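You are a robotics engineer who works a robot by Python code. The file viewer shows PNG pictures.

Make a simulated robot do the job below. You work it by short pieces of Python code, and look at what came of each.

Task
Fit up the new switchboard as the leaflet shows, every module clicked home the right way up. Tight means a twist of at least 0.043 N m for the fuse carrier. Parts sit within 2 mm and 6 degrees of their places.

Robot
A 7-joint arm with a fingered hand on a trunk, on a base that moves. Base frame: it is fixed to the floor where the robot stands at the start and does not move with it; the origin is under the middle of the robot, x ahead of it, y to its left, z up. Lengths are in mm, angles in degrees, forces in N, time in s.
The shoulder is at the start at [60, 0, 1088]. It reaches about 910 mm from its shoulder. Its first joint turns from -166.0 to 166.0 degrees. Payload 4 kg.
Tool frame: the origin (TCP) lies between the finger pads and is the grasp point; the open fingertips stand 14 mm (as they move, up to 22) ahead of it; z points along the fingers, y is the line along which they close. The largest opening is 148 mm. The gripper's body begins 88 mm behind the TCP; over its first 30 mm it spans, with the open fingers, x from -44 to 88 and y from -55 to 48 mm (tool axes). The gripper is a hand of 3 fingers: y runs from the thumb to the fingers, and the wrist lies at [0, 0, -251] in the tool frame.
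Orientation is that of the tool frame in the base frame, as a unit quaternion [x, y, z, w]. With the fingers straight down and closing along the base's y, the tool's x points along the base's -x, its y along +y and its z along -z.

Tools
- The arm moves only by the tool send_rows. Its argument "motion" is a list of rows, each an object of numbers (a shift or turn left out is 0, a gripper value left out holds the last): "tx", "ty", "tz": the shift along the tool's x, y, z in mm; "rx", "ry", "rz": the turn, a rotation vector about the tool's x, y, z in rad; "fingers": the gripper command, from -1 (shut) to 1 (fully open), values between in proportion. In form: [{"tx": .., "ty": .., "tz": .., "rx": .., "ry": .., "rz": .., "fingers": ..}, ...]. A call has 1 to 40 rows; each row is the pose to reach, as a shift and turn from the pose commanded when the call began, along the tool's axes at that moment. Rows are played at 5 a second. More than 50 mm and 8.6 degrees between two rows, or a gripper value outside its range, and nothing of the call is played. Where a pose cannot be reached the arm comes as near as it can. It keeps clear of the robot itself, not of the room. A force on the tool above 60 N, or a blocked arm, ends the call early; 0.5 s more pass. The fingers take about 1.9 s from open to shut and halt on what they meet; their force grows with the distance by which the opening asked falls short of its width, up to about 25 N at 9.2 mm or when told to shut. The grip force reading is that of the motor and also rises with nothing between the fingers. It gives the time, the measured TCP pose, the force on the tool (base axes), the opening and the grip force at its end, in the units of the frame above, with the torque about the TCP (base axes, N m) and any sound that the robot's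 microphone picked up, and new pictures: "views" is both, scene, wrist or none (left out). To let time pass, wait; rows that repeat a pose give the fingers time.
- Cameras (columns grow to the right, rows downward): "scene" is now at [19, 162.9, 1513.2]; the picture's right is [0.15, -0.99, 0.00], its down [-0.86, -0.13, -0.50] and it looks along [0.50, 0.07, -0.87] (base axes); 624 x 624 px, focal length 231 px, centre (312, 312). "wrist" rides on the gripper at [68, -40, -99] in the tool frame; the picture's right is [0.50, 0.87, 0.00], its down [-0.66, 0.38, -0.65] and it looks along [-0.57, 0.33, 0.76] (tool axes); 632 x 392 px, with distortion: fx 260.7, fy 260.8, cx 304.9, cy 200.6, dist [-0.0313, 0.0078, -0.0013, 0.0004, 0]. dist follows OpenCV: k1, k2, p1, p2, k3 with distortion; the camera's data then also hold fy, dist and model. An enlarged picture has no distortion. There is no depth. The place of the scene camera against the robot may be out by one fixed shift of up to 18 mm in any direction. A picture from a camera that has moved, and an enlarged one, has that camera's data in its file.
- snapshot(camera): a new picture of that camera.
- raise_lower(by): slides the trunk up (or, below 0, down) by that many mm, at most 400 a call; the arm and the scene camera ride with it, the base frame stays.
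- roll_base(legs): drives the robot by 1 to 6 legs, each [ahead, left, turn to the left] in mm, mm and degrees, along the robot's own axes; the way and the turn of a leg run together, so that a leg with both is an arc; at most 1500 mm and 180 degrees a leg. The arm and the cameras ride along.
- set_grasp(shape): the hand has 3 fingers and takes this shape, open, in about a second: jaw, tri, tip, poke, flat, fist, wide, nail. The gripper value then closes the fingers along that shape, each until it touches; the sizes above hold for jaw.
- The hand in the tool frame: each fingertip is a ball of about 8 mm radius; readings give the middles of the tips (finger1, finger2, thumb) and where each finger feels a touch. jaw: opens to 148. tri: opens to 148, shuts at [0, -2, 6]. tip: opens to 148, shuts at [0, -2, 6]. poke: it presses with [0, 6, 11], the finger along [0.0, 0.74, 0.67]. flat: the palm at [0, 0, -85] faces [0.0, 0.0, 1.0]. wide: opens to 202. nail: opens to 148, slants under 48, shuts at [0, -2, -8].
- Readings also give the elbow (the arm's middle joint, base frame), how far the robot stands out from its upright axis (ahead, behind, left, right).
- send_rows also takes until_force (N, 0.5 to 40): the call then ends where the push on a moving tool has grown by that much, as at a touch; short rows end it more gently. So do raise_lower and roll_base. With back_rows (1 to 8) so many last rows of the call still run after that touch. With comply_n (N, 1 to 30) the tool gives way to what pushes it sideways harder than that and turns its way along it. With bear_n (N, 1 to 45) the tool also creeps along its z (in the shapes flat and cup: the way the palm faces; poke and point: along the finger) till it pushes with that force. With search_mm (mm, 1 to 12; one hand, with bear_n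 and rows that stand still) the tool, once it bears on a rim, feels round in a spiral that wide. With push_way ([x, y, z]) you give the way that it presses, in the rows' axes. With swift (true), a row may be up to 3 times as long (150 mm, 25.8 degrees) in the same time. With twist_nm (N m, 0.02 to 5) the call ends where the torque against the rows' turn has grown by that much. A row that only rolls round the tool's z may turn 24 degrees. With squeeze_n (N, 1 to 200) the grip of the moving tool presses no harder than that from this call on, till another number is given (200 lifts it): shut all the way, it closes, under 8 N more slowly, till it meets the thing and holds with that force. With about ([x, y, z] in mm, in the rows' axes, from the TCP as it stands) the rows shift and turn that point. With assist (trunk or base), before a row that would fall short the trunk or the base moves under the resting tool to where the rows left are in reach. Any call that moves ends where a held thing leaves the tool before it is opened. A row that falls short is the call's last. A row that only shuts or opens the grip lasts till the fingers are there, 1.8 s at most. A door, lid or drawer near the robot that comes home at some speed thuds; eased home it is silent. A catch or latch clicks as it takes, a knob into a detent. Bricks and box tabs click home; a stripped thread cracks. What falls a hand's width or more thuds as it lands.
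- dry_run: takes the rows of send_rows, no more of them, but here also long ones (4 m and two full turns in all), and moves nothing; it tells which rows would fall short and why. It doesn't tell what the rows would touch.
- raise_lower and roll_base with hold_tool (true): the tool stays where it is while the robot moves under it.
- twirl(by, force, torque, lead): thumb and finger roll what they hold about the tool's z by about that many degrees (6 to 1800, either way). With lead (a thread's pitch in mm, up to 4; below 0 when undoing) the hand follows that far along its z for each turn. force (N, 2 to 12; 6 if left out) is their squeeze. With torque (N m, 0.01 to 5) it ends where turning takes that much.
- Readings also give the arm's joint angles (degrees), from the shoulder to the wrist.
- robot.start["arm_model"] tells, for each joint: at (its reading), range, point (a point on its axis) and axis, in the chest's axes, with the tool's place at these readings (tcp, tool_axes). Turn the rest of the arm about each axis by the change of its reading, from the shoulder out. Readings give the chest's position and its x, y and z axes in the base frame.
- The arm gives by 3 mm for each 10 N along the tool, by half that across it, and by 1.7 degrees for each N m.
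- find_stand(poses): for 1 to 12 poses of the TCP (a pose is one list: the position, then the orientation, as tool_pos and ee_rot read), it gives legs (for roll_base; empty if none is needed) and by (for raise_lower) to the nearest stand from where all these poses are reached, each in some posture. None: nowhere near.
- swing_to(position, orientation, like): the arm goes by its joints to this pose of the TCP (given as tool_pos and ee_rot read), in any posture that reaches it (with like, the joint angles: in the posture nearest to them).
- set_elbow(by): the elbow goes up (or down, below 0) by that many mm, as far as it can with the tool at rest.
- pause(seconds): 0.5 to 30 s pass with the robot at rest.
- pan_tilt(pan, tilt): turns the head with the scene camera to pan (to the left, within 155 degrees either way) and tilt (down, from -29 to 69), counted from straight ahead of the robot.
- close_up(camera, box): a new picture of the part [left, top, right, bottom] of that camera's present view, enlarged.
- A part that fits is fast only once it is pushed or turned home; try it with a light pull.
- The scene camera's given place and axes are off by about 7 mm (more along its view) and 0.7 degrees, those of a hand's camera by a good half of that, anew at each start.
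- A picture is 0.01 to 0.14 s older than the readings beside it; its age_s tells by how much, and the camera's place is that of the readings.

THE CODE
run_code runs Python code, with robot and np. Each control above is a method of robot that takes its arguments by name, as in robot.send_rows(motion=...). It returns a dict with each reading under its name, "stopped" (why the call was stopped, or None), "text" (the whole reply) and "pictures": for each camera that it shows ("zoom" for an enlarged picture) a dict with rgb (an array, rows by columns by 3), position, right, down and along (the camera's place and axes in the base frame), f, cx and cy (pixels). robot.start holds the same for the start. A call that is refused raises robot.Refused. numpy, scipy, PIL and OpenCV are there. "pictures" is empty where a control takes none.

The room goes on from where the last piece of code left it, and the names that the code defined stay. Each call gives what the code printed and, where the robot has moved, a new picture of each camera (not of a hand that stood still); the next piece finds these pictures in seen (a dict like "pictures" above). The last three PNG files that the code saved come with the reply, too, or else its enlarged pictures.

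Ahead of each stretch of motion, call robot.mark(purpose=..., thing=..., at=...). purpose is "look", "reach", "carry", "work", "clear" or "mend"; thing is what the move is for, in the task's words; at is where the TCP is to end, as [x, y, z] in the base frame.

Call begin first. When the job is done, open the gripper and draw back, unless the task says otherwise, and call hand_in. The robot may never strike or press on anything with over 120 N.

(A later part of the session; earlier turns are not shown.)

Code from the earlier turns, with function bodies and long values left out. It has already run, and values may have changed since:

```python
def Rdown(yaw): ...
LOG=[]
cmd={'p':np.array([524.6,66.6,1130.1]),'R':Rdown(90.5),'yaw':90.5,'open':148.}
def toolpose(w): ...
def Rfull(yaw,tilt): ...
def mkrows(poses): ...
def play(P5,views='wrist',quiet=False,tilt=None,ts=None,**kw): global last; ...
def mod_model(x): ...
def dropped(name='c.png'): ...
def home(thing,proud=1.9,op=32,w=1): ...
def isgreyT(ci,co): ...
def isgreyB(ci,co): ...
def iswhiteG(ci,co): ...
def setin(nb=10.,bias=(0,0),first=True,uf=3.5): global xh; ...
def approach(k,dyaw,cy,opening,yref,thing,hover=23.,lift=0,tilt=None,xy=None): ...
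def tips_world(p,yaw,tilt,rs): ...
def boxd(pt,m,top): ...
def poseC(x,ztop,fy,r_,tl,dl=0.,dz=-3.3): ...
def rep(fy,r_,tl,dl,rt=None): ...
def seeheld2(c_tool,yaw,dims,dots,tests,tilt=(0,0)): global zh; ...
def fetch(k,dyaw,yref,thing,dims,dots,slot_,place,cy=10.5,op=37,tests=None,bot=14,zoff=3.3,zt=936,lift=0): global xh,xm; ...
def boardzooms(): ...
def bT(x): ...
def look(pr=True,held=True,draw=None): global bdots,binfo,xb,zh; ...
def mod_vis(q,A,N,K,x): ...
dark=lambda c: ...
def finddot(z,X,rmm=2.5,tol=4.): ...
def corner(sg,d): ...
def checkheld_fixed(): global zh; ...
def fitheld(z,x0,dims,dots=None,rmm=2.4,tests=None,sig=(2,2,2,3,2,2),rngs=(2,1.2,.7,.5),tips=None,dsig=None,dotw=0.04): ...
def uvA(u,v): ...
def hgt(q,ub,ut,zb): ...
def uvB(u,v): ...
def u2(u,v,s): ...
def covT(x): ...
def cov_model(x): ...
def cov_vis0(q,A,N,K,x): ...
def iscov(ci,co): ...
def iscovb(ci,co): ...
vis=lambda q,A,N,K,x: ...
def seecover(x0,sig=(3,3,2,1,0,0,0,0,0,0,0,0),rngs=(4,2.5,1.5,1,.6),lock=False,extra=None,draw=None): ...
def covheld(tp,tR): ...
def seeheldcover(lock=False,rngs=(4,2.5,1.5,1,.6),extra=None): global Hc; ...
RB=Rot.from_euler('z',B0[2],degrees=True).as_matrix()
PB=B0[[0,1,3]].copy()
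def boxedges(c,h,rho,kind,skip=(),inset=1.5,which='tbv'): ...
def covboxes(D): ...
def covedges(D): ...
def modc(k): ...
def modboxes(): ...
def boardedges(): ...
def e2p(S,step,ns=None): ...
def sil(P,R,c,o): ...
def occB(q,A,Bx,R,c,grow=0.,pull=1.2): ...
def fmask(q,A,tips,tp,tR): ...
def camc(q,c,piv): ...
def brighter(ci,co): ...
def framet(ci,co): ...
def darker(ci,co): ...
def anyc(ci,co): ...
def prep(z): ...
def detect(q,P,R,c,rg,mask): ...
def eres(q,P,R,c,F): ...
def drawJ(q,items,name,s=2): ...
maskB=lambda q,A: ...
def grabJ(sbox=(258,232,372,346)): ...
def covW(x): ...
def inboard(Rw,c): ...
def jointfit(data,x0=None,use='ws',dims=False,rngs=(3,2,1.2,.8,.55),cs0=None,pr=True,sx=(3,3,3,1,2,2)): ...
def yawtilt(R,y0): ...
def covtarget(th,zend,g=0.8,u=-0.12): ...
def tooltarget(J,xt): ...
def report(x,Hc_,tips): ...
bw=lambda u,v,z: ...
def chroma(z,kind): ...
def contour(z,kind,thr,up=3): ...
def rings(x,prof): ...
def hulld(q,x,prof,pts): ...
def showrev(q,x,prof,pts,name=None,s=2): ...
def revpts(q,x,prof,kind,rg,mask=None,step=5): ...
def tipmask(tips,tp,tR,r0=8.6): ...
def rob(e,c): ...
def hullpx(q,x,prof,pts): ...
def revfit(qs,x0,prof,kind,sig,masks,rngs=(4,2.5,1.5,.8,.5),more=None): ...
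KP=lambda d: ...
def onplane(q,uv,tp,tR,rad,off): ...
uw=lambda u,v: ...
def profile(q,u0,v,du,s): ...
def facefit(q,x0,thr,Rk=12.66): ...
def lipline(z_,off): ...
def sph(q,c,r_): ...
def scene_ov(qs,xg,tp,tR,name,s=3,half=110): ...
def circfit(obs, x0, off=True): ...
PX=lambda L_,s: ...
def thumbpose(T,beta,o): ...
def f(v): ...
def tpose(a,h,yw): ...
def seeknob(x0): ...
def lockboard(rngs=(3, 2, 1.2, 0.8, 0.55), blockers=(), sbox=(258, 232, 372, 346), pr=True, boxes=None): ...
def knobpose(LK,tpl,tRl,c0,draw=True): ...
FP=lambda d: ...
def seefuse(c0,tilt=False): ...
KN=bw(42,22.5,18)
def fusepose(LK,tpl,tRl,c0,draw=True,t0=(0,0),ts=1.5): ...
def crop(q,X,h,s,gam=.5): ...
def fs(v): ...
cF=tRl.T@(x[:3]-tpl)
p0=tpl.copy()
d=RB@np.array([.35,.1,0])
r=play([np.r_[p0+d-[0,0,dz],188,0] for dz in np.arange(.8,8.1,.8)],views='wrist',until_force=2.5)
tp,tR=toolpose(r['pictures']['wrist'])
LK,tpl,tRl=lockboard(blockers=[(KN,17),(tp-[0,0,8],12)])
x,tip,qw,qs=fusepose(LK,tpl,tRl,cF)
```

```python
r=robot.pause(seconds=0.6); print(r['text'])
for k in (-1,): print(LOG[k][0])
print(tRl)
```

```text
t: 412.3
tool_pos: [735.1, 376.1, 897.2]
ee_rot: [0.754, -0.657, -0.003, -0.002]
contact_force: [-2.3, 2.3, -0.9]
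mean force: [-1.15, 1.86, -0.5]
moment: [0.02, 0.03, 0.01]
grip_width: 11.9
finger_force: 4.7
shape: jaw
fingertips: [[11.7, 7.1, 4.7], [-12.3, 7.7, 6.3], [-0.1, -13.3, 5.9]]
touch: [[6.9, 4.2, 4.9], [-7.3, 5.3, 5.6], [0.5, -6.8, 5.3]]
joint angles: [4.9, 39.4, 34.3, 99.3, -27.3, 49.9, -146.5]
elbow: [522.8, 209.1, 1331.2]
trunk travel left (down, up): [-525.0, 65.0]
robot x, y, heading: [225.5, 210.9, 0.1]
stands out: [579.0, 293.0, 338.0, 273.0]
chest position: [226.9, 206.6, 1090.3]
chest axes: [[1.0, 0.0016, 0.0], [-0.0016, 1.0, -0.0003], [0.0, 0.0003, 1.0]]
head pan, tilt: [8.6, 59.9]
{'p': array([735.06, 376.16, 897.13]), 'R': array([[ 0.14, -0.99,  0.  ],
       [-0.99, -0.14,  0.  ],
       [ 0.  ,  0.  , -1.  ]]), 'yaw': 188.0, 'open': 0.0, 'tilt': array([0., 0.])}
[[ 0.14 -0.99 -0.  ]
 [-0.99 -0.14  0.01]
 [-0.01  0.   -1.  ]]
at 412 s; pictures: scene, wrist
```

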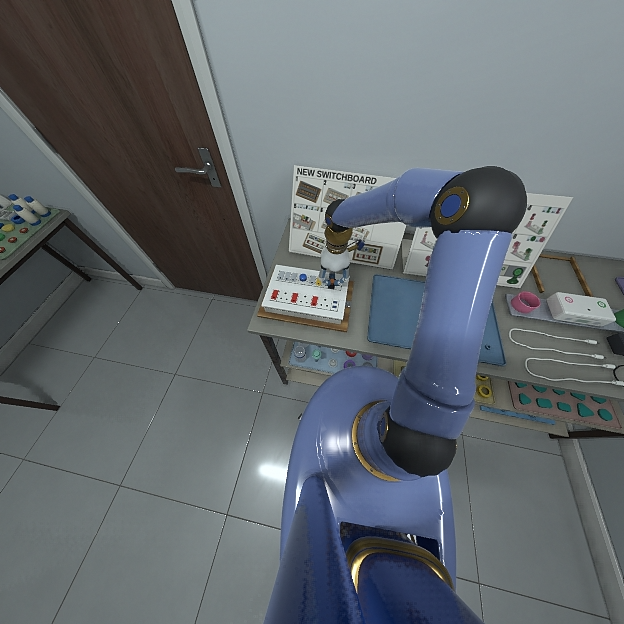

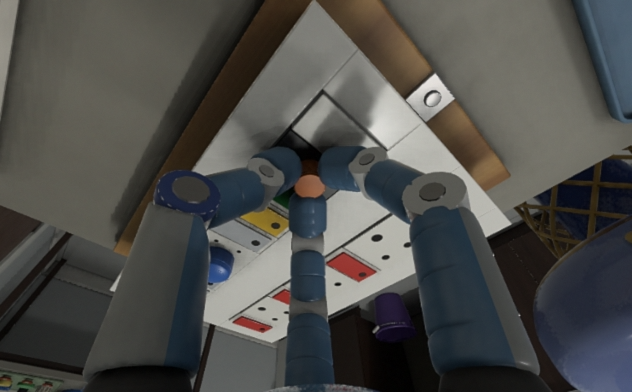

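```python
cN=np.array([.7,.6,0.])
def screw(dy,step,dz=0.,shift=(0,0),tw=.05,ease=True,**kw):
    p0=cmd['p'].copy(); y0=cmd['yaw']; n=int(np.ceil(abs(dy)/step-1e-6)); ys=np.linspace(0,dy,n+1)[1:]
    if ease and step>8: ys=np.r_[ys[0]/2,ys]
    P=[]
    for i,a in enumerate(ys):
        P.append(np.r_[p0+Rdown(y0)@cN-Rdown(y0+a)@cN+np.r_[shift,0]*min(1,(i+1)/2)+[0,0,dz*a/dy],y0+a,0])
    r=play(P,views='wrist',twist_nm=tw,**kw)
    tp,tR=toolpose(r['pictures']['wrist']); yy,tt=yawtilt(tR,y0+dy/2 if r['stopped'] else y0+dy)
    if r['stopped']: cmd['yaw']=float(yy); cmd['R']=Rfull(yy,cmd['tilt'])
    print('yaw',yy,tt,'moment',r['moment']); return r
def look():
    global LK,tpl,tRl,x,tip,qw,qs
    tp,tR=toolpose(robot.snapshot(camera='wrist')['pictures']['wrist'])
    LK,tpl,tRl=lockboard(blockers=[(KN,17),(tp-[0,0,8],12)])
    print('tool',RB.T@(tpl-PB),yawtilt(tRl,cmd['yaw']))
    x,tip,qw,qs=fusepose(LK,tpl,tRl,tRl.T@(bw(41.9,-78.8,ztop)-tpl),ts=.3)
ztop=25.3
cmd['p']=tpl.copy()
robot.mark(purpose='work',thing='fuse carrier',at=tpl.tolist())
r=screw(-120,12,dz=0.,shift=(-.25,.35)); print(r['text'])
look()
```

```text
t=414.9 pos=[736.0, 373.5, 898.3] F=[-0.5, 0.0, -2.3] w=11.3 ff=4.8 touch=[[7.8, 5.5, 5.6], [-6.0, 4.5, 4.7], [1.5, -7.0, 5.2]] q=[-14.8, 34.7, 7.0, 99.4, -4.8, 46.2, -44.0] 
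yaw 68.15681746593846 [-0.55  0.34] moment [0.02, 0.01, -0.01]
t: 414.9
tool_pos: [736.0, 373.5, 898.3]
ee_rot: [0.191, 0.982, 0.005, -0.003]
contact_force: [-0.5, 0.0, -2.3]
moment: [0.02, 0.01, -0.01]
grip_width: 11.3
finger_force: 4.8
shape: jaw
fingertips: [[13.5, 7.2, 6.0], [-11.3, 6.8, 5.0], [-0.1, -13.3, 5.9]]
touch: [[7.8, 5.5, 5.6], [-6.0, 4.5, 4.7], [1.5, -7.0, 5.2]]
joint angles: [-14.8, 34.7, 7.0, 99.4, -4.8, 46.2, -44.0]
elbow: [497.9, 267.9, 1346.9]
joints allow a turn about the tool's z of: [260.0, -170.0]
trunk travel left (down, up): [-525.0, 65.0]
robot x, y, heading: [225.5, 210.9, 0.1]
stands out: [567.0, 293.0, 338.0, 273.0]
chest position: [227.0, 206.5, 1090.3]
chest axes: [[1.0, 0.0015, -0.0001], [-0.0015, 1.0, -0.0001], [0.0001, 0.0001, 1.0]]
head pan, tilt: [8.6, 59.9]
cam [-0.01 -0.05 -0.51  0.02  0.05 -0.09] sd [0.14 0.1  0.09] dots 1 0.014 edges 62
cam [ 0.61  0.51 -0.45 -0.1  -0.02 -0.01] sd [0.12 0.04 0.17] dots 20 0.044 edges 204
tool [ 43.26 -80.16  26.25] (np.float64(68.06372976718329), array([-0.55,  0.4 ]))
fuse [ 0.01 -0.    7.78 13.15  7.58] sd [0.42 0.1  0.56 0.3  0.3 ] 0.068 [66, 20] top [ 42.18 -79.07  24.88] stem tip [ 42.18 -79.07   3.73] in tool [1.36 0.67 1.38]
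at 415 s; pictures: scene, wrist, a.png, b.png
```

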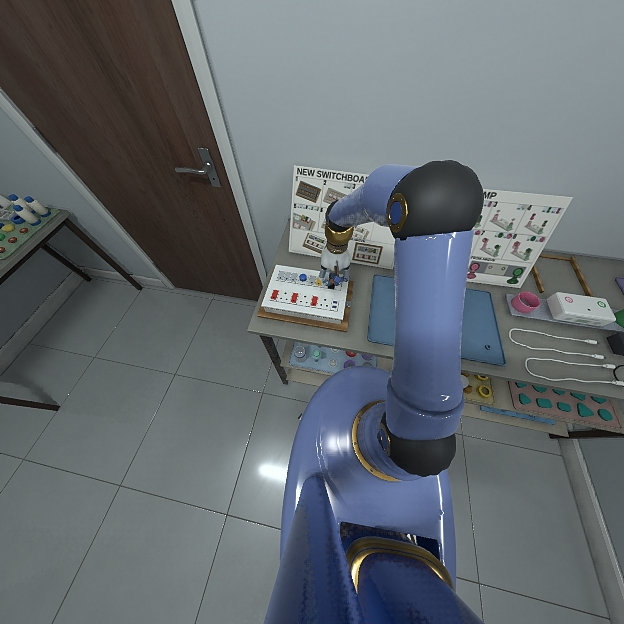

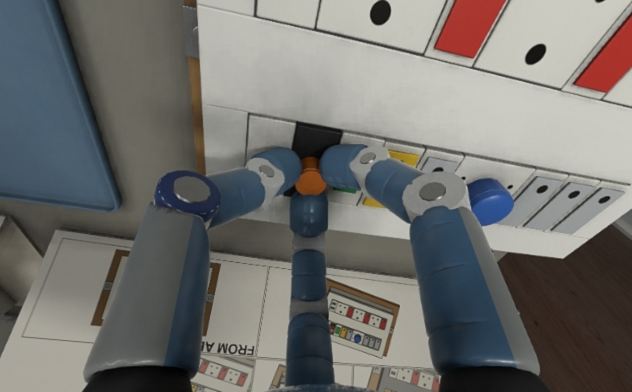

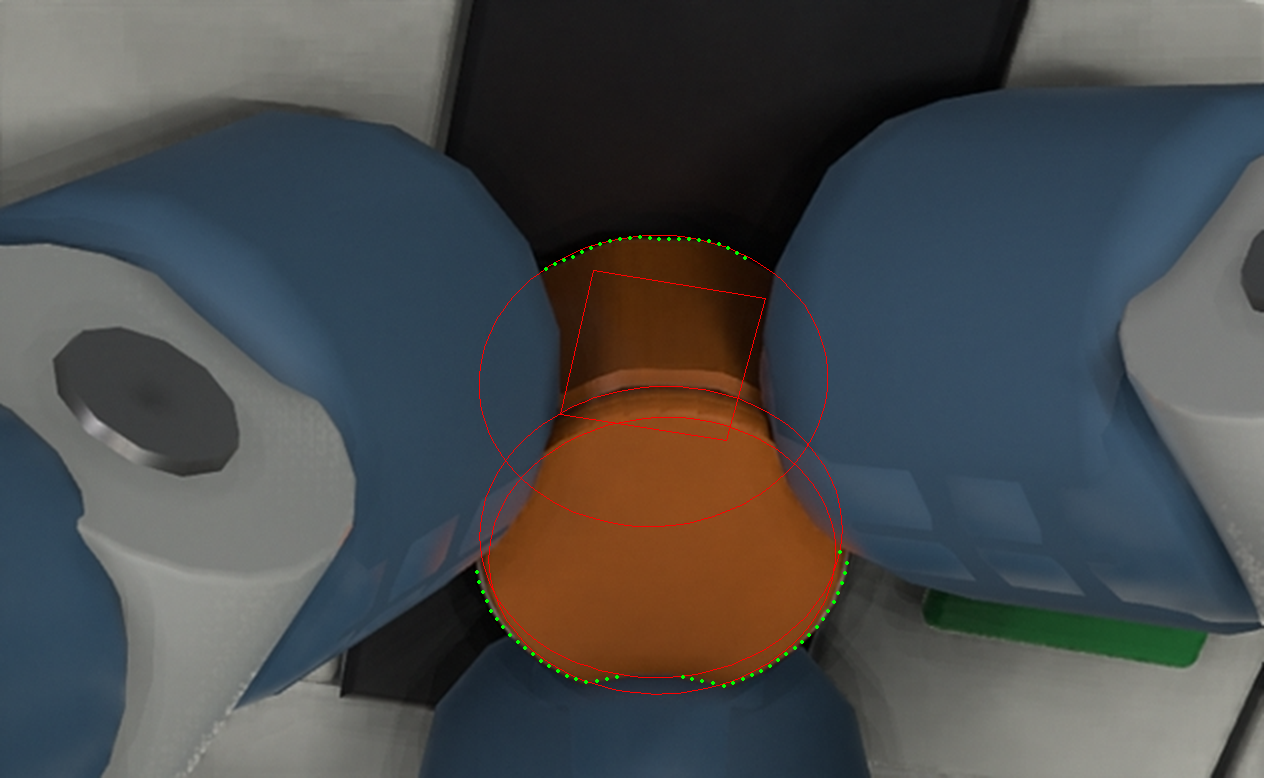

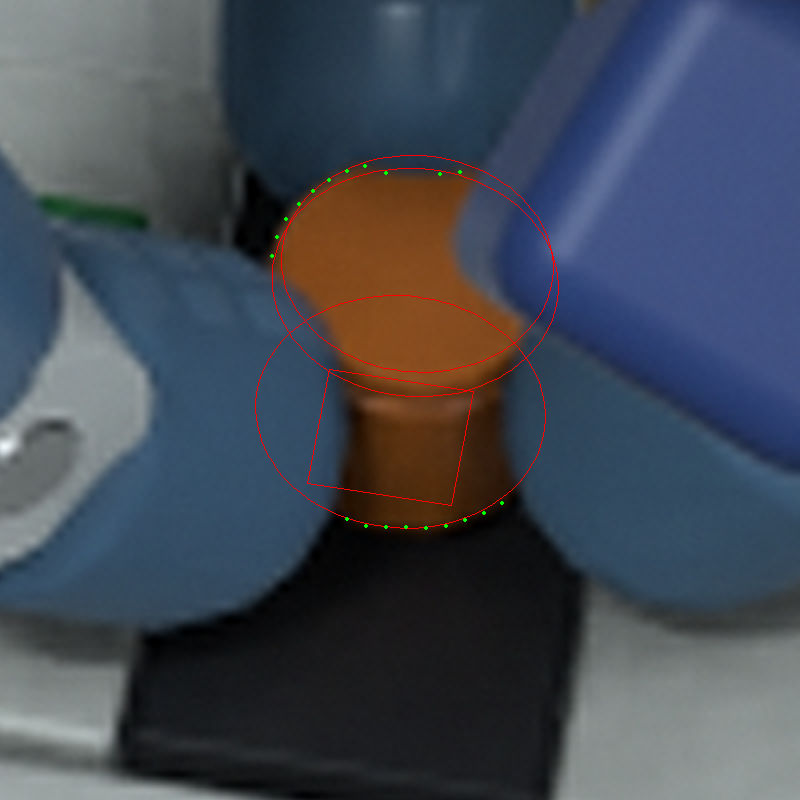

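```python
ztop=24.3
robot.mark(purpose='work',thing='fuse carrier',at=tpl.tolist())
r=screw(-120,10,dz=-0.3,shift=(-.2,.2)); print(r['text'])
look()
```

```text
t=417.8 pos=[734.1, 375.8, 897.4] F=[1.6, 0.2, -2.8] w=12.6 ff=5.1 touch=[[6.9, 4.9, 6.2], [-6.2, 4.7, 4.5], [0.9, -7.4, 5.1]] q=[-37.4, 36.5, -22.9, 99.4, 18.8, 48.1, 57.9] 
yaw -51.91573018712512 [ 0.55 -0.08] moment [0.01, 0.0, -0.03]
t: 417.8
tool_pos: [734.1, 375.8, 897.4]
ee_rot: [0.945, 0.326, -0.002, -0.005]
contact_force: [1.6, 0.2, -2.8]
moment: [0.01, 0.0, -0.03]
grip_width: 12.6
finger_force: 5.1
shape: jaw
fingertips: [[13.5, 7.2, 6.0], [-11.3, 6.8, 5.0], [-0.1, -13.3, 5.9]]
touch: [[6.9, 4.9, 6.2], [-6.2, 4.7, 4.5], [0.9, -7.4, 5.1]]
joint angles: [-37.4, 36.5, -22.9, 99.4, 18.8, 48.1, 57.9]
elbow: [478.2, 337.3, 1340.2]
joints allow a turn about the tool's z of: [140.0, -290.0]
trunk travel left (down, up): [-525.0, 65.0]
robot x, y, heading: [225.5, 210.9, 0.1]
stands out: [567.0, 293.0, 338.0, 273.0]
chest position: [227.2, 206.6, 1090.0]
chest axes: [[1.0, 0.0015, -0.0003], [-0.0015, 1.0, -0.0002], [0.0003, 0.0002, 1.0]]
head pan, tilt: [8.6, 59.9]
cam [ 0.73 -0.23 -0.19 -0.01 -0.08  0.14] sd [0.06 0.06 0.08] dots 4 0.089 edges 91
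cam [ 0.62  0.52 -0.31 -0.12 -0.03 -0.03] sd [0.12 0.04 0.17] dots 19 0.041 edges 204
tool [ 41.05 -79.05  25.82] (np.float64(-51.7714995194694), array([ 0.49, -0.02]))
fuse [ 0.03 -0.02  7.79 13.17  7.62] sd [0.07 0.08 0.15 0.3  0.3 ] 0.054 [66, 27] top [ 42.19 -79.15  24.03] stem tip [ 42.19 -79.14   2.87] in tool [0.79 0.84 1.78]
at 418 s; pictures: scene, wrist, a.png, b.png
```

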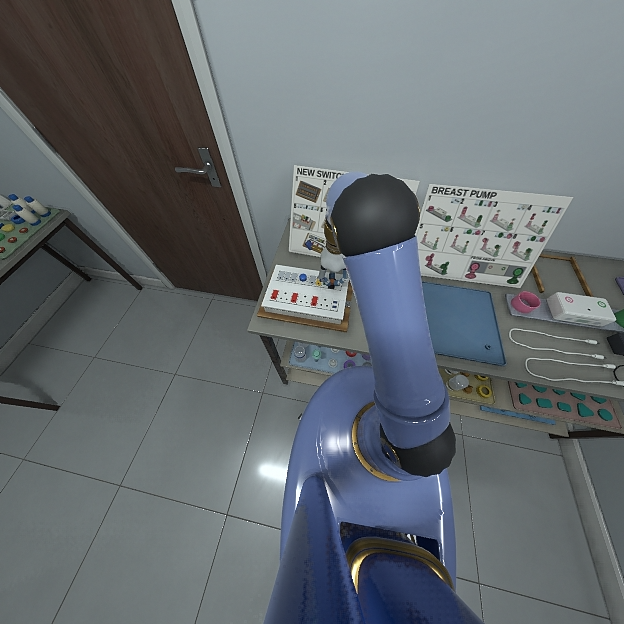

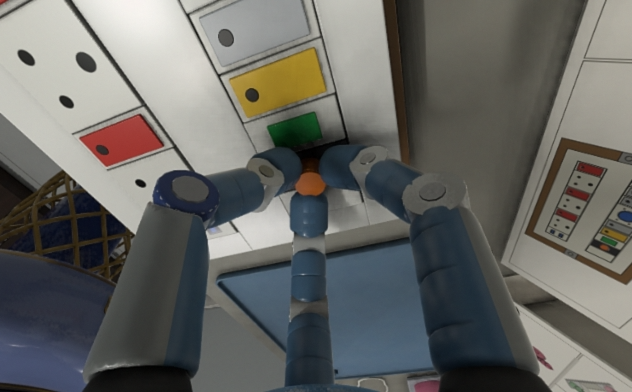

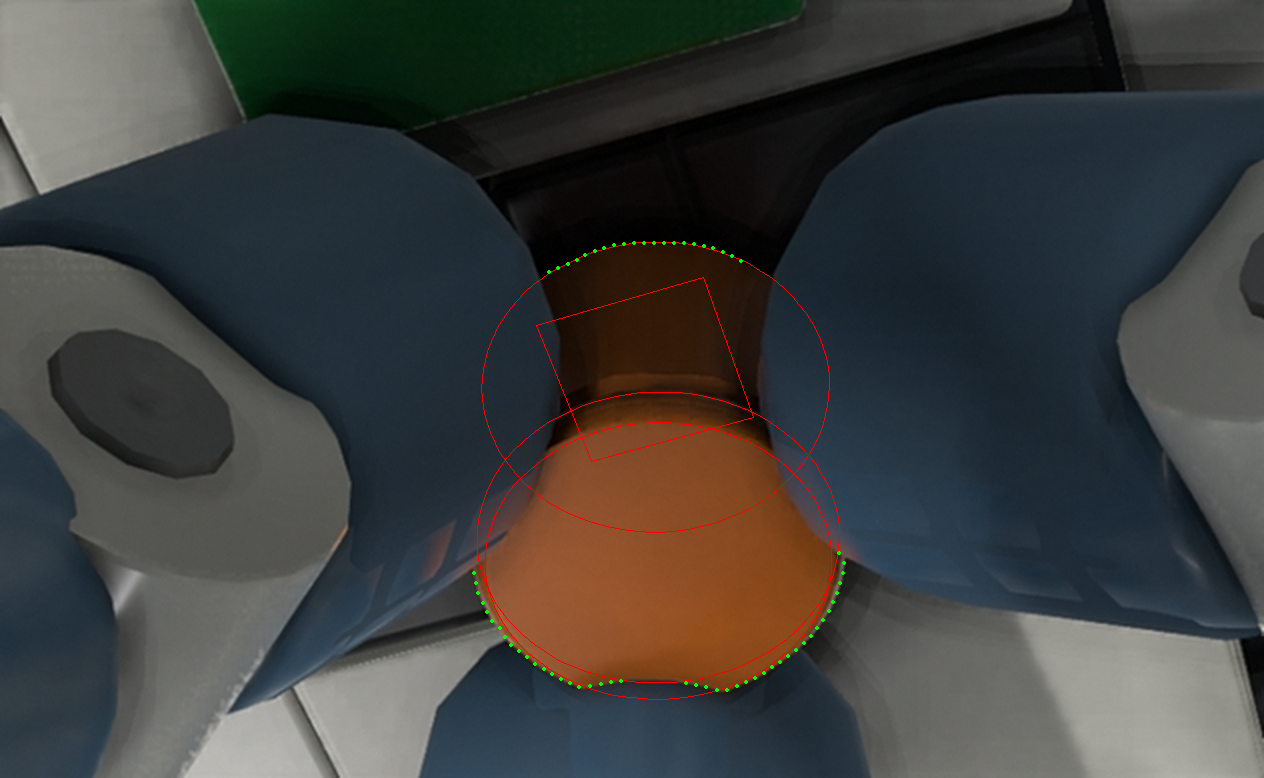

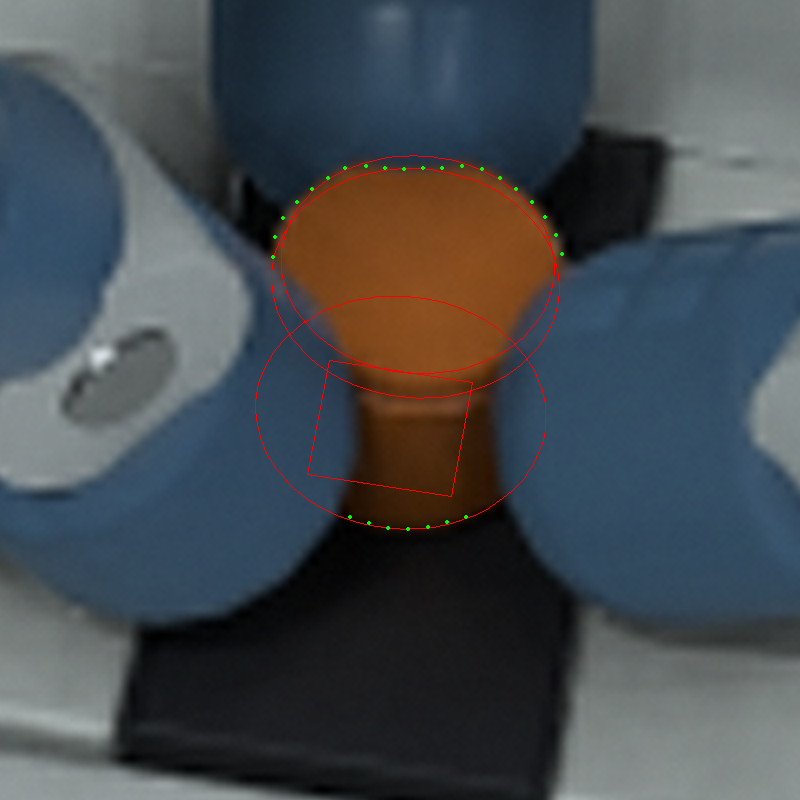

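```python
ztop=23.4
robot.mark(purpose='work',thing='fuse carrier',at=tpl.tolist())
P=[np.r_[cmd['p'],cmd['yaw']-a,0] for a in np.arange(6,127,6)]
print(robot.dry_run(motion=mkrows([(w[:3],Rdown(w[3]),0) for w in P]))['text'])
r=screw(-126,6,dz=-0.3,shift=(.2,0),tw=.055); print(r['text'])
look()
```

```text
every row is in reach
fingertips at the last pose, as now bent (base frame): [[727.0, 362.0, 892.0], [726.0, 386.0, 893.0], [747.0, 375.0, 892.0]]
t=422.2 pos=[735.2, 375.2, 897.6] F=[-0.5, -1.1, -2.0] w=11.9 ff=5.1 touch=[[7.6, 5.4, 6.3], [-5.9, 4.5, 5.6], [0.9, -6.8, 5.2]] q=[-55.5, 45.6, -49.9, 99.0, 41.9, 56.0, 166.9] 
yaw -177.86677021049476 [-0.2  -0.49] moment [-0.01, 0.02, 0.05]
t: 422.2
tool_pos: [735.2, 375.2, 897.6]
ee_rot: [0.72, -0.694, -0.004, -0.001]
contact_force: [-0.5, -1.1, -2.0]
moment: [-0.01, 0.02, 0.05]
grip_width: 11.9
finger_force: 5.1
shape: jaw
fingertips: [[11.8, 7.2, 5.5], [-11.9, 7.6, 6.1], [-0.1, -13.3, 5.9]]
touch: [[7.6, 5.4, 6.3], [-5.9, 4.5, 5.6], [0.9, -6.8, 5.2]]
joint angles: [-55.5, 45.6, -49.9, 99.0, 41.9, 56.0, 166.9]
elbow: [455.0, 401.5, 1310.2]
joints allow a turn about the tool's z of: [20.0, -360.0]
trunk travel left (down, up): [-525.0, 65.0]
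robot x, y, heading: [225.5, 210.9, 0.1]
stands out: [573.0, 293.0, 338.0, 273.0]
chest position: [226.9, 206.7, 1090.0]
chest axes: [[1.0, 0.0015, 0.0], [-0.0015, 1.0, -0.0004], [0.0, 0.0004, 1.0]]
head pan, tilt: [8.6, 59.9]
cam [-1.13 -0.64 -0.69 -0.13 -0.1   0.04] sd [0.11 0.06 0.11] dots 8 0.057 edges 66
cam [ 1.22  0.64 -1.22 -0.13 -0.04  0.01] sd [0.27 0.12 0.43] dots 7 0.055 edges 97
tool [ 42.75 -77.99  26.33] (np.float64(-177.82510261766785), array([-0.11, -0.35]))
fuse [-0.02  0.01  7.8  13.19  7.58] sd [0.32 0.46 0.73 0.3  0.3 ] 0.031 [56, 0] top [ 41.82 -78.87  23.94] stem tip [ 41.82 -78.88   2.75] in tool [0.81 1.   2.39]
at 422 s; pictures: scene, wrist, a.png, b.png
```

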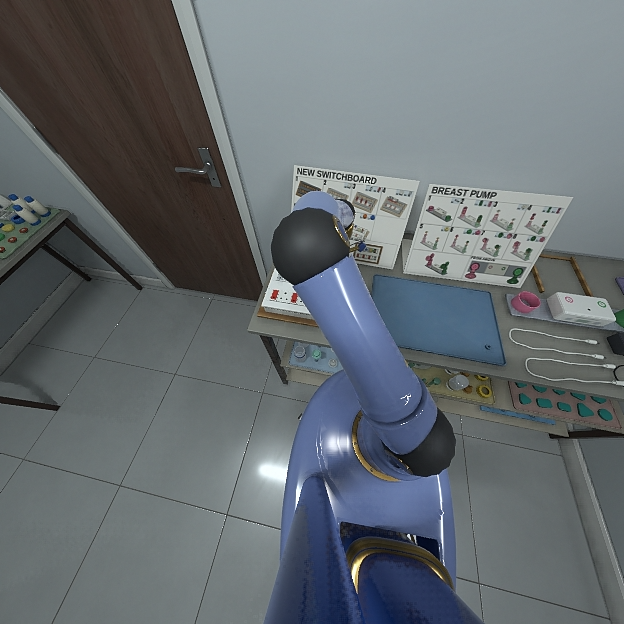

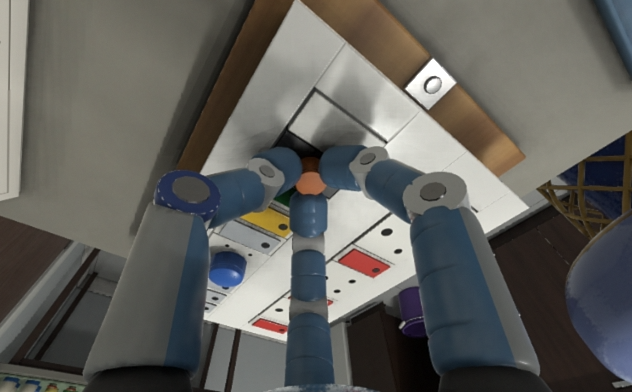

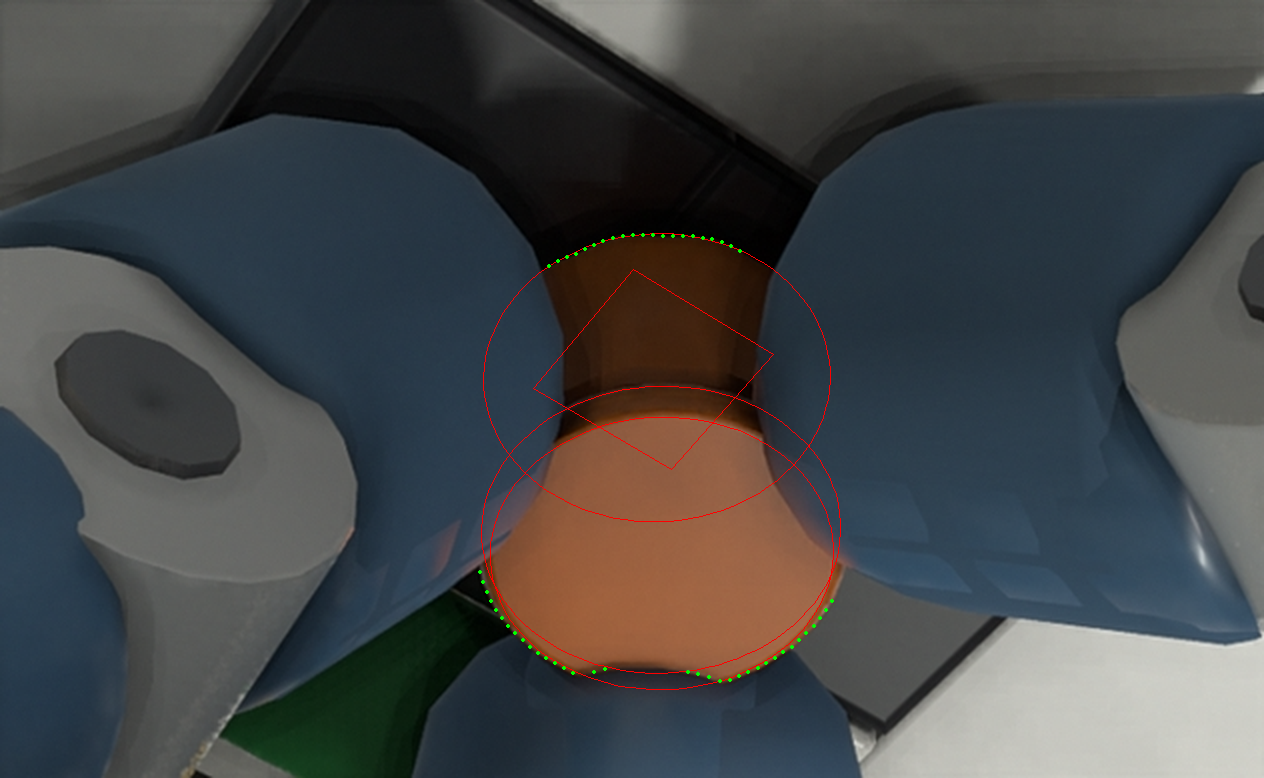

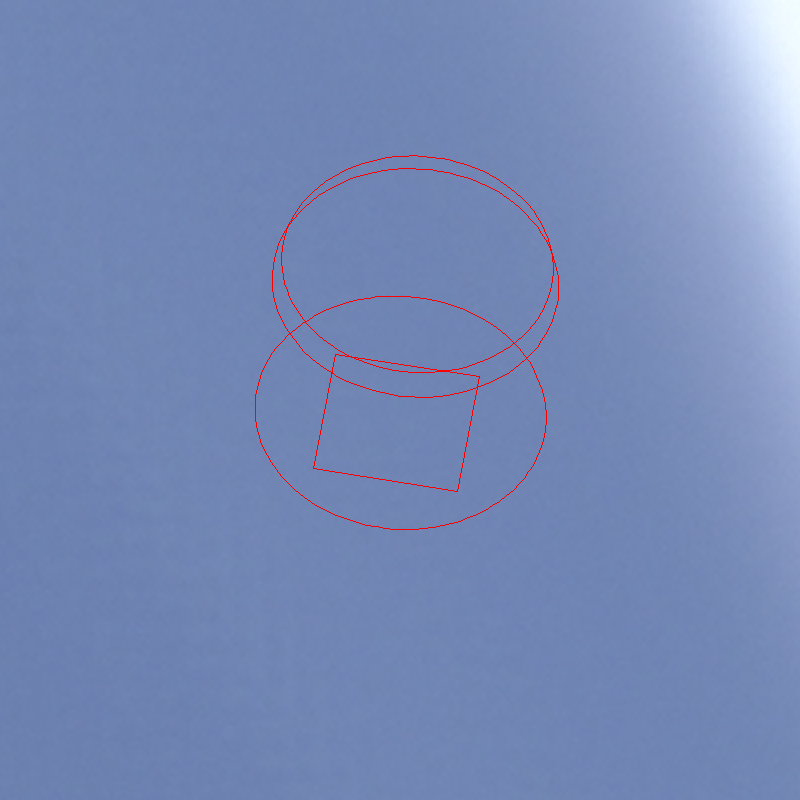

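```python
def meanM(n=8):
    M=[];F=[]
    for i in range(n):
        r=robot.pause(seconds=0.5); M.append(r['moment']); F.append(r['mean force'])
    M=np.array(M); print('Mz',M[:,2],'mean',M.mean(0).round(3).tolist(),'sd',M.std(0).round(3).tolist(),'F',np.mean(F,0)); return M
M=meanM(6)
```

```text
Mz [ 0.    0.01  0.03  0.   -0.03  0.04] mean [-0.005, 0.003, 0.008] sd [0.015, 0.015, 0.023] F [-0.49 -0.96 -1.02]
at 425 s; pictures: scene, wrist
```

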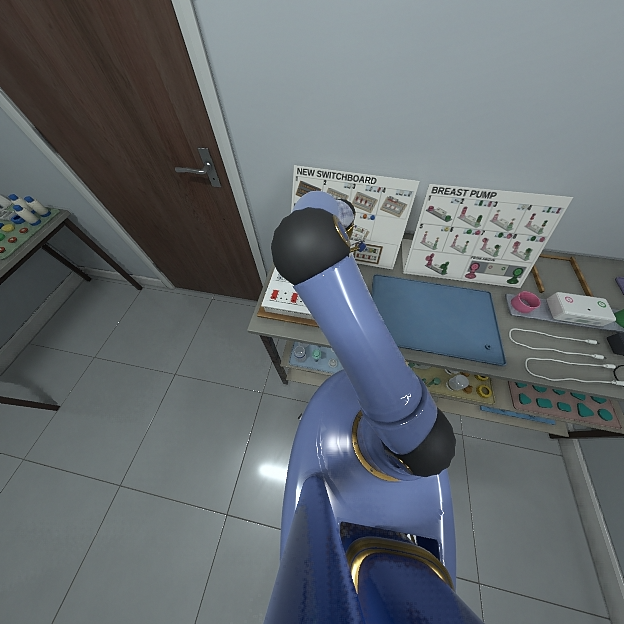

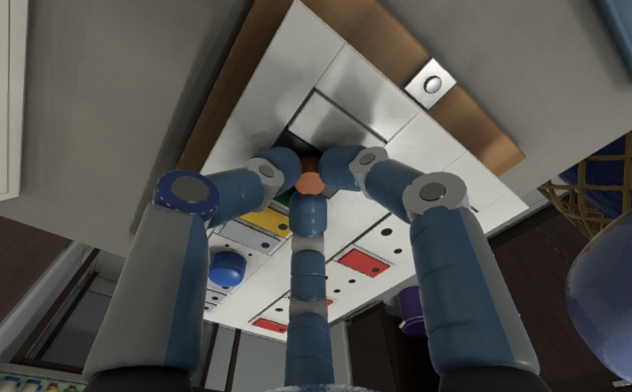

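```python
A=bw(41.95,-78.9,0); cN=np.array([.85,.75,0.])
cmd['p']=tpl.copy(); p0=tpl.copy(); y0=cmd['yaw']; y1=-18.
p1=A-Rdown(y1)@cN; p1[2]=PB[2]+27.5
robot.mark(purpose='reach',thing='fuse carrier',at=p1.tolist())
P=[np.r_[p0,y0,23]]
ys=np.array([4,16,38,60,82,104,126,144,156,160])/160*(y1-y0)
zs=[28.2,29,29,29,29,29,29,28.7,28,27.5]
for a,z in zip(ys,zs):
    f=a/(y1-y0); p=p0+(p1-p0)*f; p[2]=PB[2]+z; P.append(np.r_[p,y0+a,23])
print(robot.dry_run(motion=mkrows([(w[:3],Rdown(w[3]),w[4]) for w in P]))['text'])
r=play(P,views='wrist'); print(r['text'])
ztop=23.4; look()
```

```text
every row is in reach
fingertips at the last pose, as now bent (base frame): [[744.0, 383.0, 894.0], [737.0, 361.0, 893.0], [721.0, 378.0, 893.0]]
t=428.7 pos=[734.2, 373.1, 899.4] F=[0.2, 0.1, 1.0] w=23.3 ff=0.1 touch=None q=[-30.2, 35.1, -13.4, 99.4, 11.2, 47.1, 29.2] 
t: 428.7
tool_pos: [734.2, 373.1, 899.4]
ee_rot: [0.807, 0.591, -0.001, -0.006]
contact_force: [0.2, 0.1, 1.0]
moment: [0.02, 0.01, 0.0]
grip_width: 23.3
finger_force: 0.1
shape: jaw
fingertips: [[17.2, 9.6, 5.7], [-16.9, 8.7, 6.4], [-0.9, -19.1, 6.2]]
joint angles: [-30.2, 35.1, -13.4, 99.4, 11.2, 47.1, 29.2]
elbow: [480.2, 309.9, 1346.6]
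joints allow a turn about the tool's z of: [180.0, -260.0]
trunk travel left (down, up): [-525.0, 65.0]
robot x, y, heading: [225.5, 210.9, 0.1]
stands out: [561.0, 293.0, 338.0, 273.0]
chest position: [227.0, 206.6, 1090.5]
chest axes: [[1.0, 0.0015, -0.0001], [-0.0015, 1.0, -0.0002], [0.0001, 0.0002, 1.0]]
head pan, tilt: [8.6, 59.9]
cam [ 0.26  1.02 -1.49  0.02 -0.07 -0.  ] sd [0.06 0.08 0.07] dots 4 0.037 edges 83
cam [ 0.59  0.59 -0.42 -0.13 -0.04 -0.02] sd [0.11 0.03 0.16] dots 20 0.06 edges 216
tool [ 41.58 -80.43  27.71] (np.float64(-17.498960252579796), array([0.29, 0.25]))
fuse [ 0.01  0.04  7.88 13.17  7.57] sd [0.06 0.08 0.15 0.29 0.28] 0.051 [125, 27] top [ 42.35 -79.14  23.41] stem tip [ 42.33 -79.13   2.24] in tool [1.43 0.44 4.31]
at 429 s; pictures: scene, wrist, a.png, b.png
```

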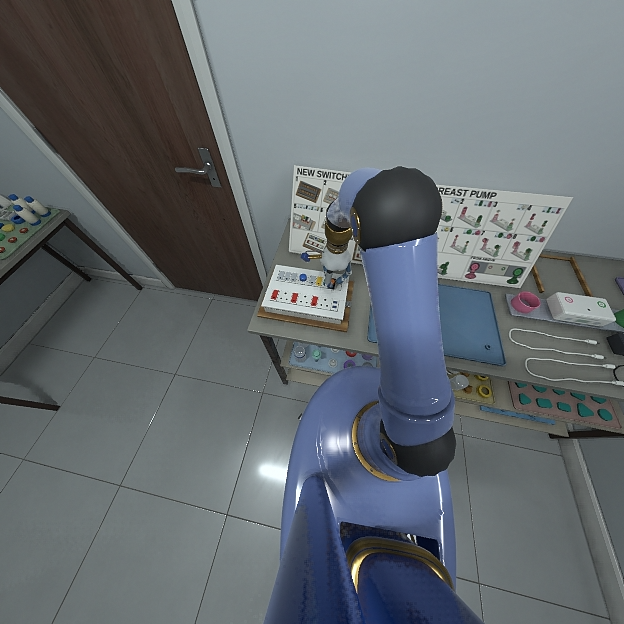

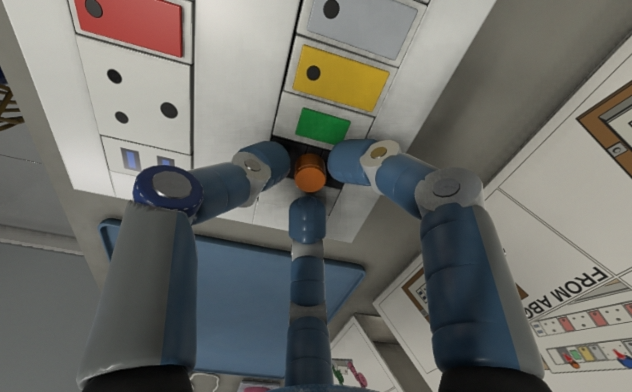

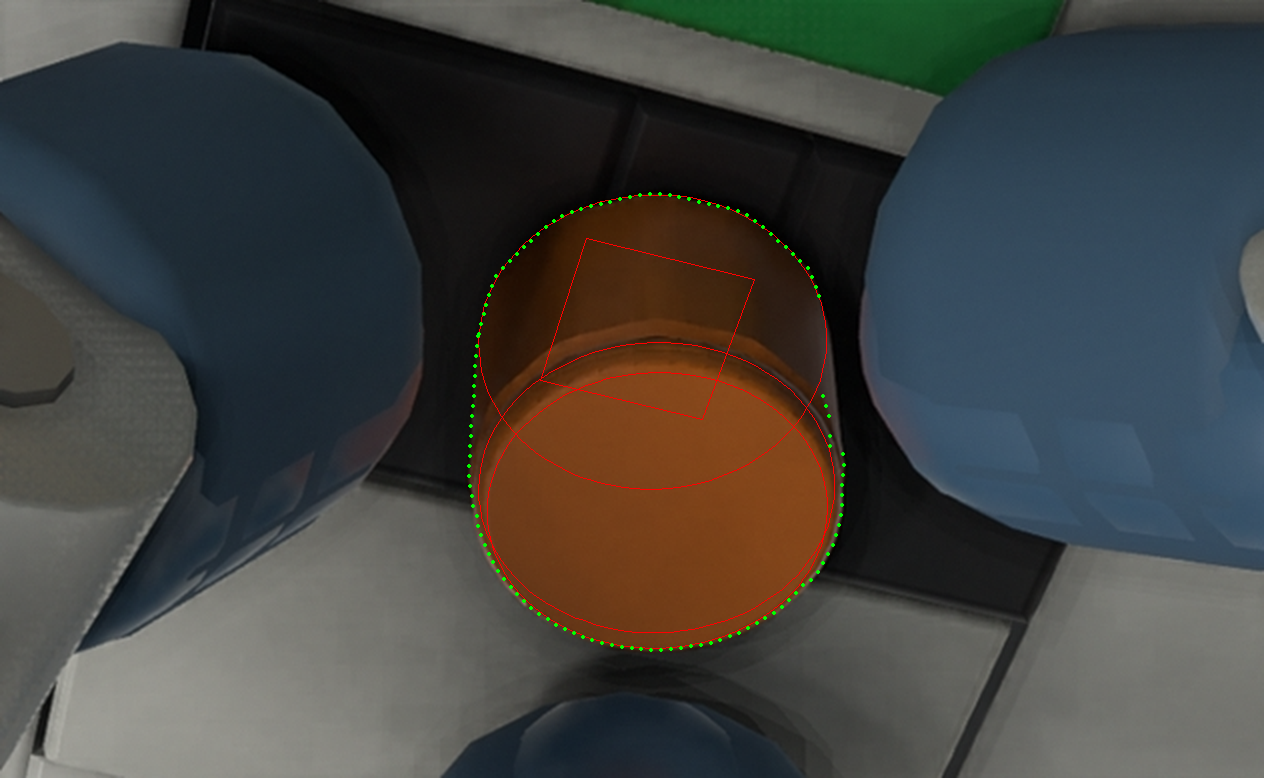

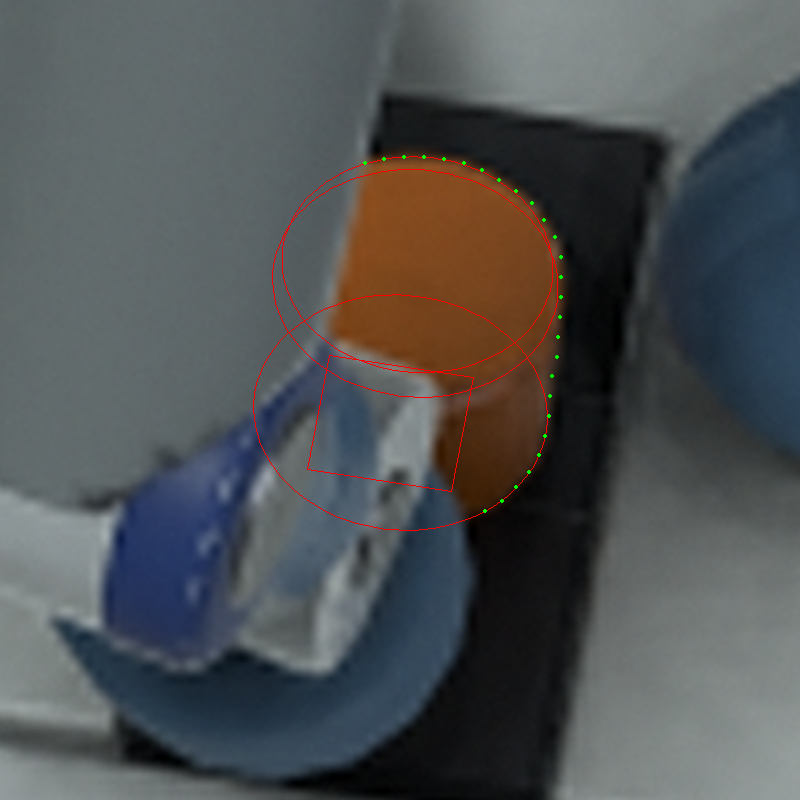

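```python
cmd['p']=tpl.copy(); p0=tpl.copy(); p1=p0+tRl@np.array([.45,0,0]); p1[2]=PB[2]+25.4
robot.mark(purpose='reach',thing='fuse carrier',at=p1.tolist())
y=cmd['yaw']
r=play([np.r_[(p0+p1)/2+[0,0,.5],y,19],np.r_[p1,y,18.5],np.r_[p1,y,0],np.r_[p1,y,0]],squeeze_n=8,views='wrist'); print(r['text'])
look()
```

```text
t=430.0 pos=[735.3, 374.9, 896.6] F=[0.6, 0.6, 0.9] w=17.7 ff=5.9 touch=[[7.5, 4.4, 5.7], [-6.6, 2.7, 5.0], [-1.0, -7.4, 5.3]] q=[-30.2, 35.4, -13.4, 99.3, 11.3, 46.9, 29.3] 
t: 430.0
tool_pos: [735.3, 374.9, 896.6]
ee_rot: [0.808, 0.589, 0.0, -0.006]
contact_force: [0.6, 0.6, 0.9]
mean force: [1.14, 0.64, 0.77]
moment: [0.0, 0.01, -0.04]
grip_width: 17.7
finger_force: 5.9
shape: jaw
fingertips: [[11.5, 7.3, 5.1], [-11.5, 7.7, 3.5], [-0.2, -13.4, 3.5]]
touch: [[7.5, 4.4, 5.7], [-6.6, 2.7, 5.0], [-1.0, -7.4, 5.3]]
joint angles: [-30.2, 35.4, -13.4, 99.3, 11.3, 46.9, 29.3]
elbow: [483.6, 314.1, 1341.8]
joints allow a turn about the tool's z of: [180.0, -260.0]
trunk travel left (down, up): [-525.0, 65.0]
robot x, y, heading: [225.5, 210.9, 0.1]
stands out: [561.0, 293.0, 338.0, 273.0]
chest position: [227.0, 206.5, 1090.5]
chest axes: [[1.0, 0.0015, -0.0001], [-0.0015, 1.0, -0.0001], [0.0001, 0.0001, 1.0]]
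head pan, tilt: [8.6, 59.9]
cam [ 0.31 -0.29 -0.43  0.03 -0.06  0.04] sd [0.05 0.06 0.07] dots 5 0.031 edges 79
cam [ 0.67  0.52 -0.35 -0.12 -0.03 -0.01] sd [0.11 0.04 0.16] dots 19 0.047 edges 210
tool [ 41.95 -80.15  25.45] (np.float64(-17.686185437275544), array([0.36, 0.32]))
fuse [ 0.    0.01  7.82 13.2   7.57] sd [0.1  0.12 0.22 0.3  0.3 ] 0.041 [58, 11] top [ 42.29 -79.17  23.38] stem tip [ 42.29 -79.17   2.18] in tool [1.02 0.09 2.07]
at 430 s; pictures: scene, wrist, a.png, b.png
```

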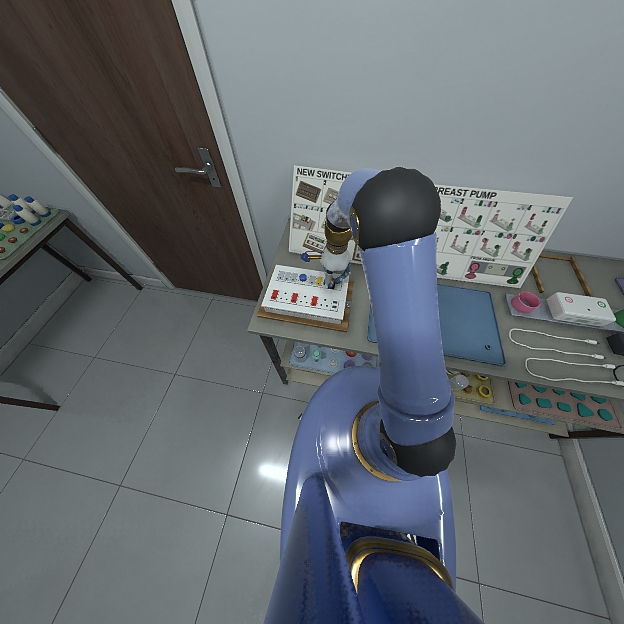

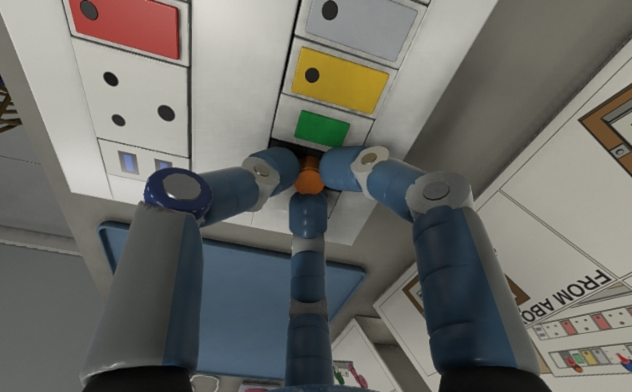

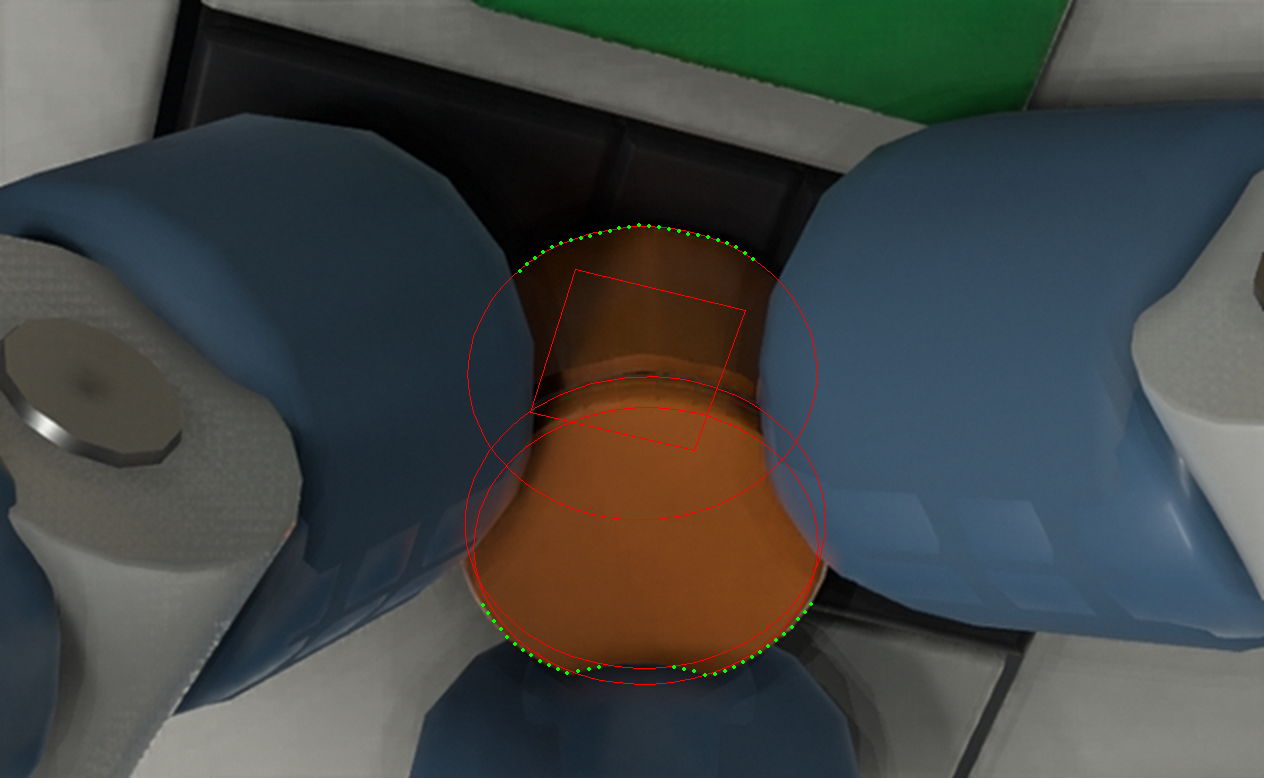

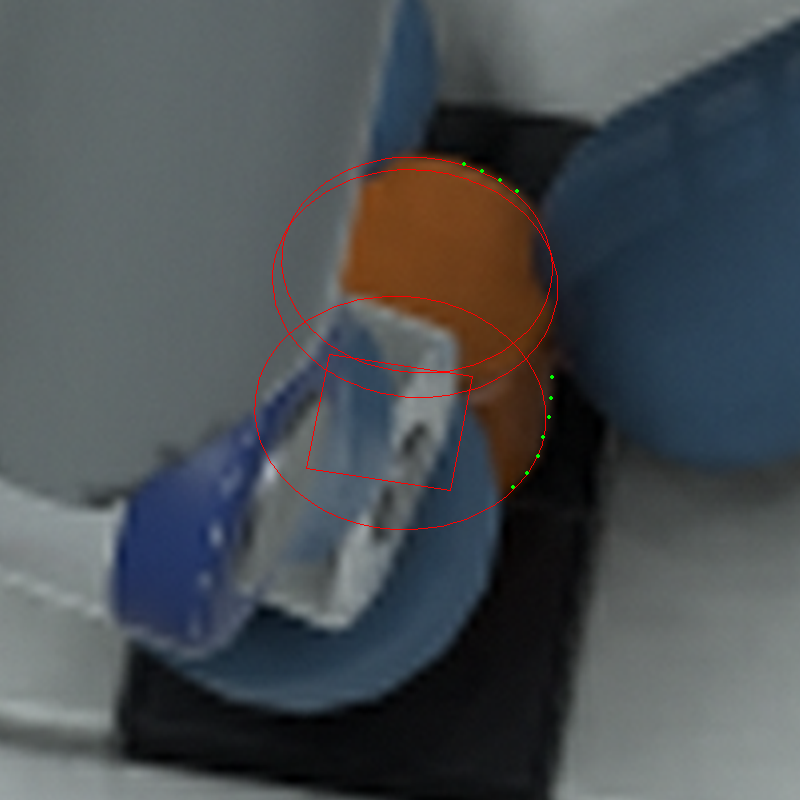

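```python
cmd['p']=tpl.copy(); cN=np.array([.9,.4,0.])
robot.mark(purpose='work',thing='fuse carrier',at=tpl.tolist())
r=screw(-120,3,dz=0.,shift=(0,0),tw=.06); print(r['text'])
M=meanM(4)
look()
```

```text
t=438.5 pos=[734.0, 376.5, 898.5] F=[0.3, -3.5, 1.1] w=17.7 ff=8.1 touch=[[7.6, 3.9, 3.7], [-6.1, 4.2, 5.5], [0.1, -8.4, 4.2]] q=[-50.3, 41.9, -41.4, 99.3, 34.6, 52.5, 132.2] 
yaw -137.92753957239802 [ 0.08 -0.61] moment [-0.01, 0.0, 0.01]
t: 438.5
tool_pos: [734.0, 376.5, 898.5]
ee_rot: [0.914, -0.406, -0.004, -0.003]
contact_force: [0.3, -3.5, 1.1]
moment: [-0.01, 0.0, 0.01]
grip_width: 17.7
finger_force: 8.1
shape: jaw
fingertips: [[12.2, 7.4, 4.0], [-11.0, 5.7, 3.9], [-0.2, -12.8, 4.2]]
touch: [[7.6, 3.9, 3.7], [-6.1, 4.2, 5.5], [0.1, -8.4, 4.2]]
joint angles: [-50.3, 41.9, -41.4, 99.3, 34.6, 52.5, 132.2]
elbow: [460.0, 380.2, 1322.1]
joints allow a turn about the tool's z of: [60.0, -360.0]
trunk travel left (down, up): [-525.0, 65.0]
robot x, y, heading: [225.5, 210.9, 0.1]
stands out: [613.0, 293.0, 337.0, 273.0]
chest position: [227.0, 206.2, 1090.5]
chest axes: [[1.0, 0.0015, -0.0001], [-0.0015, 1.0, 0.0001], [0.0001, -0.0001, 1.0]]
head pan, tilt: [8.6, 59.9]
Mz [0.03 0.   0.01 0.  ] mean [-0.015, -0.02, 0.01] sd [0.017, 0.016, 0.012] F [ 0.61 -2.96  0.75]
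cam [-0.04 -0.14  0.35 -0.06 -0.09  0.09] sd [0.06 0.08 0.18] dots 2 0.105 edges 180
cam [ 1.03  0.62 -0.85 -0.1  -0.06 -0.  ] sd [0.18 0.06 0.26] dots 16 0.036 edges 141
tool [ 41.61 -77.45  25.89] (np.float64(-137.81666163797954), array([ 0.11, -0.48]))
fuse [-0.01 -0.01  7.8  13.2   7.57] sd [0.53 0.17 0.75 0.3  0.3 ] 0.033 [52, 0] top [ 42.19 -78.65  23.54] stem tip [ 42.2  -78.66   2.34] in tool [1.28 0.44 2.34]
at 440 s; pictures: scene, wrist, a.png, b.png
```

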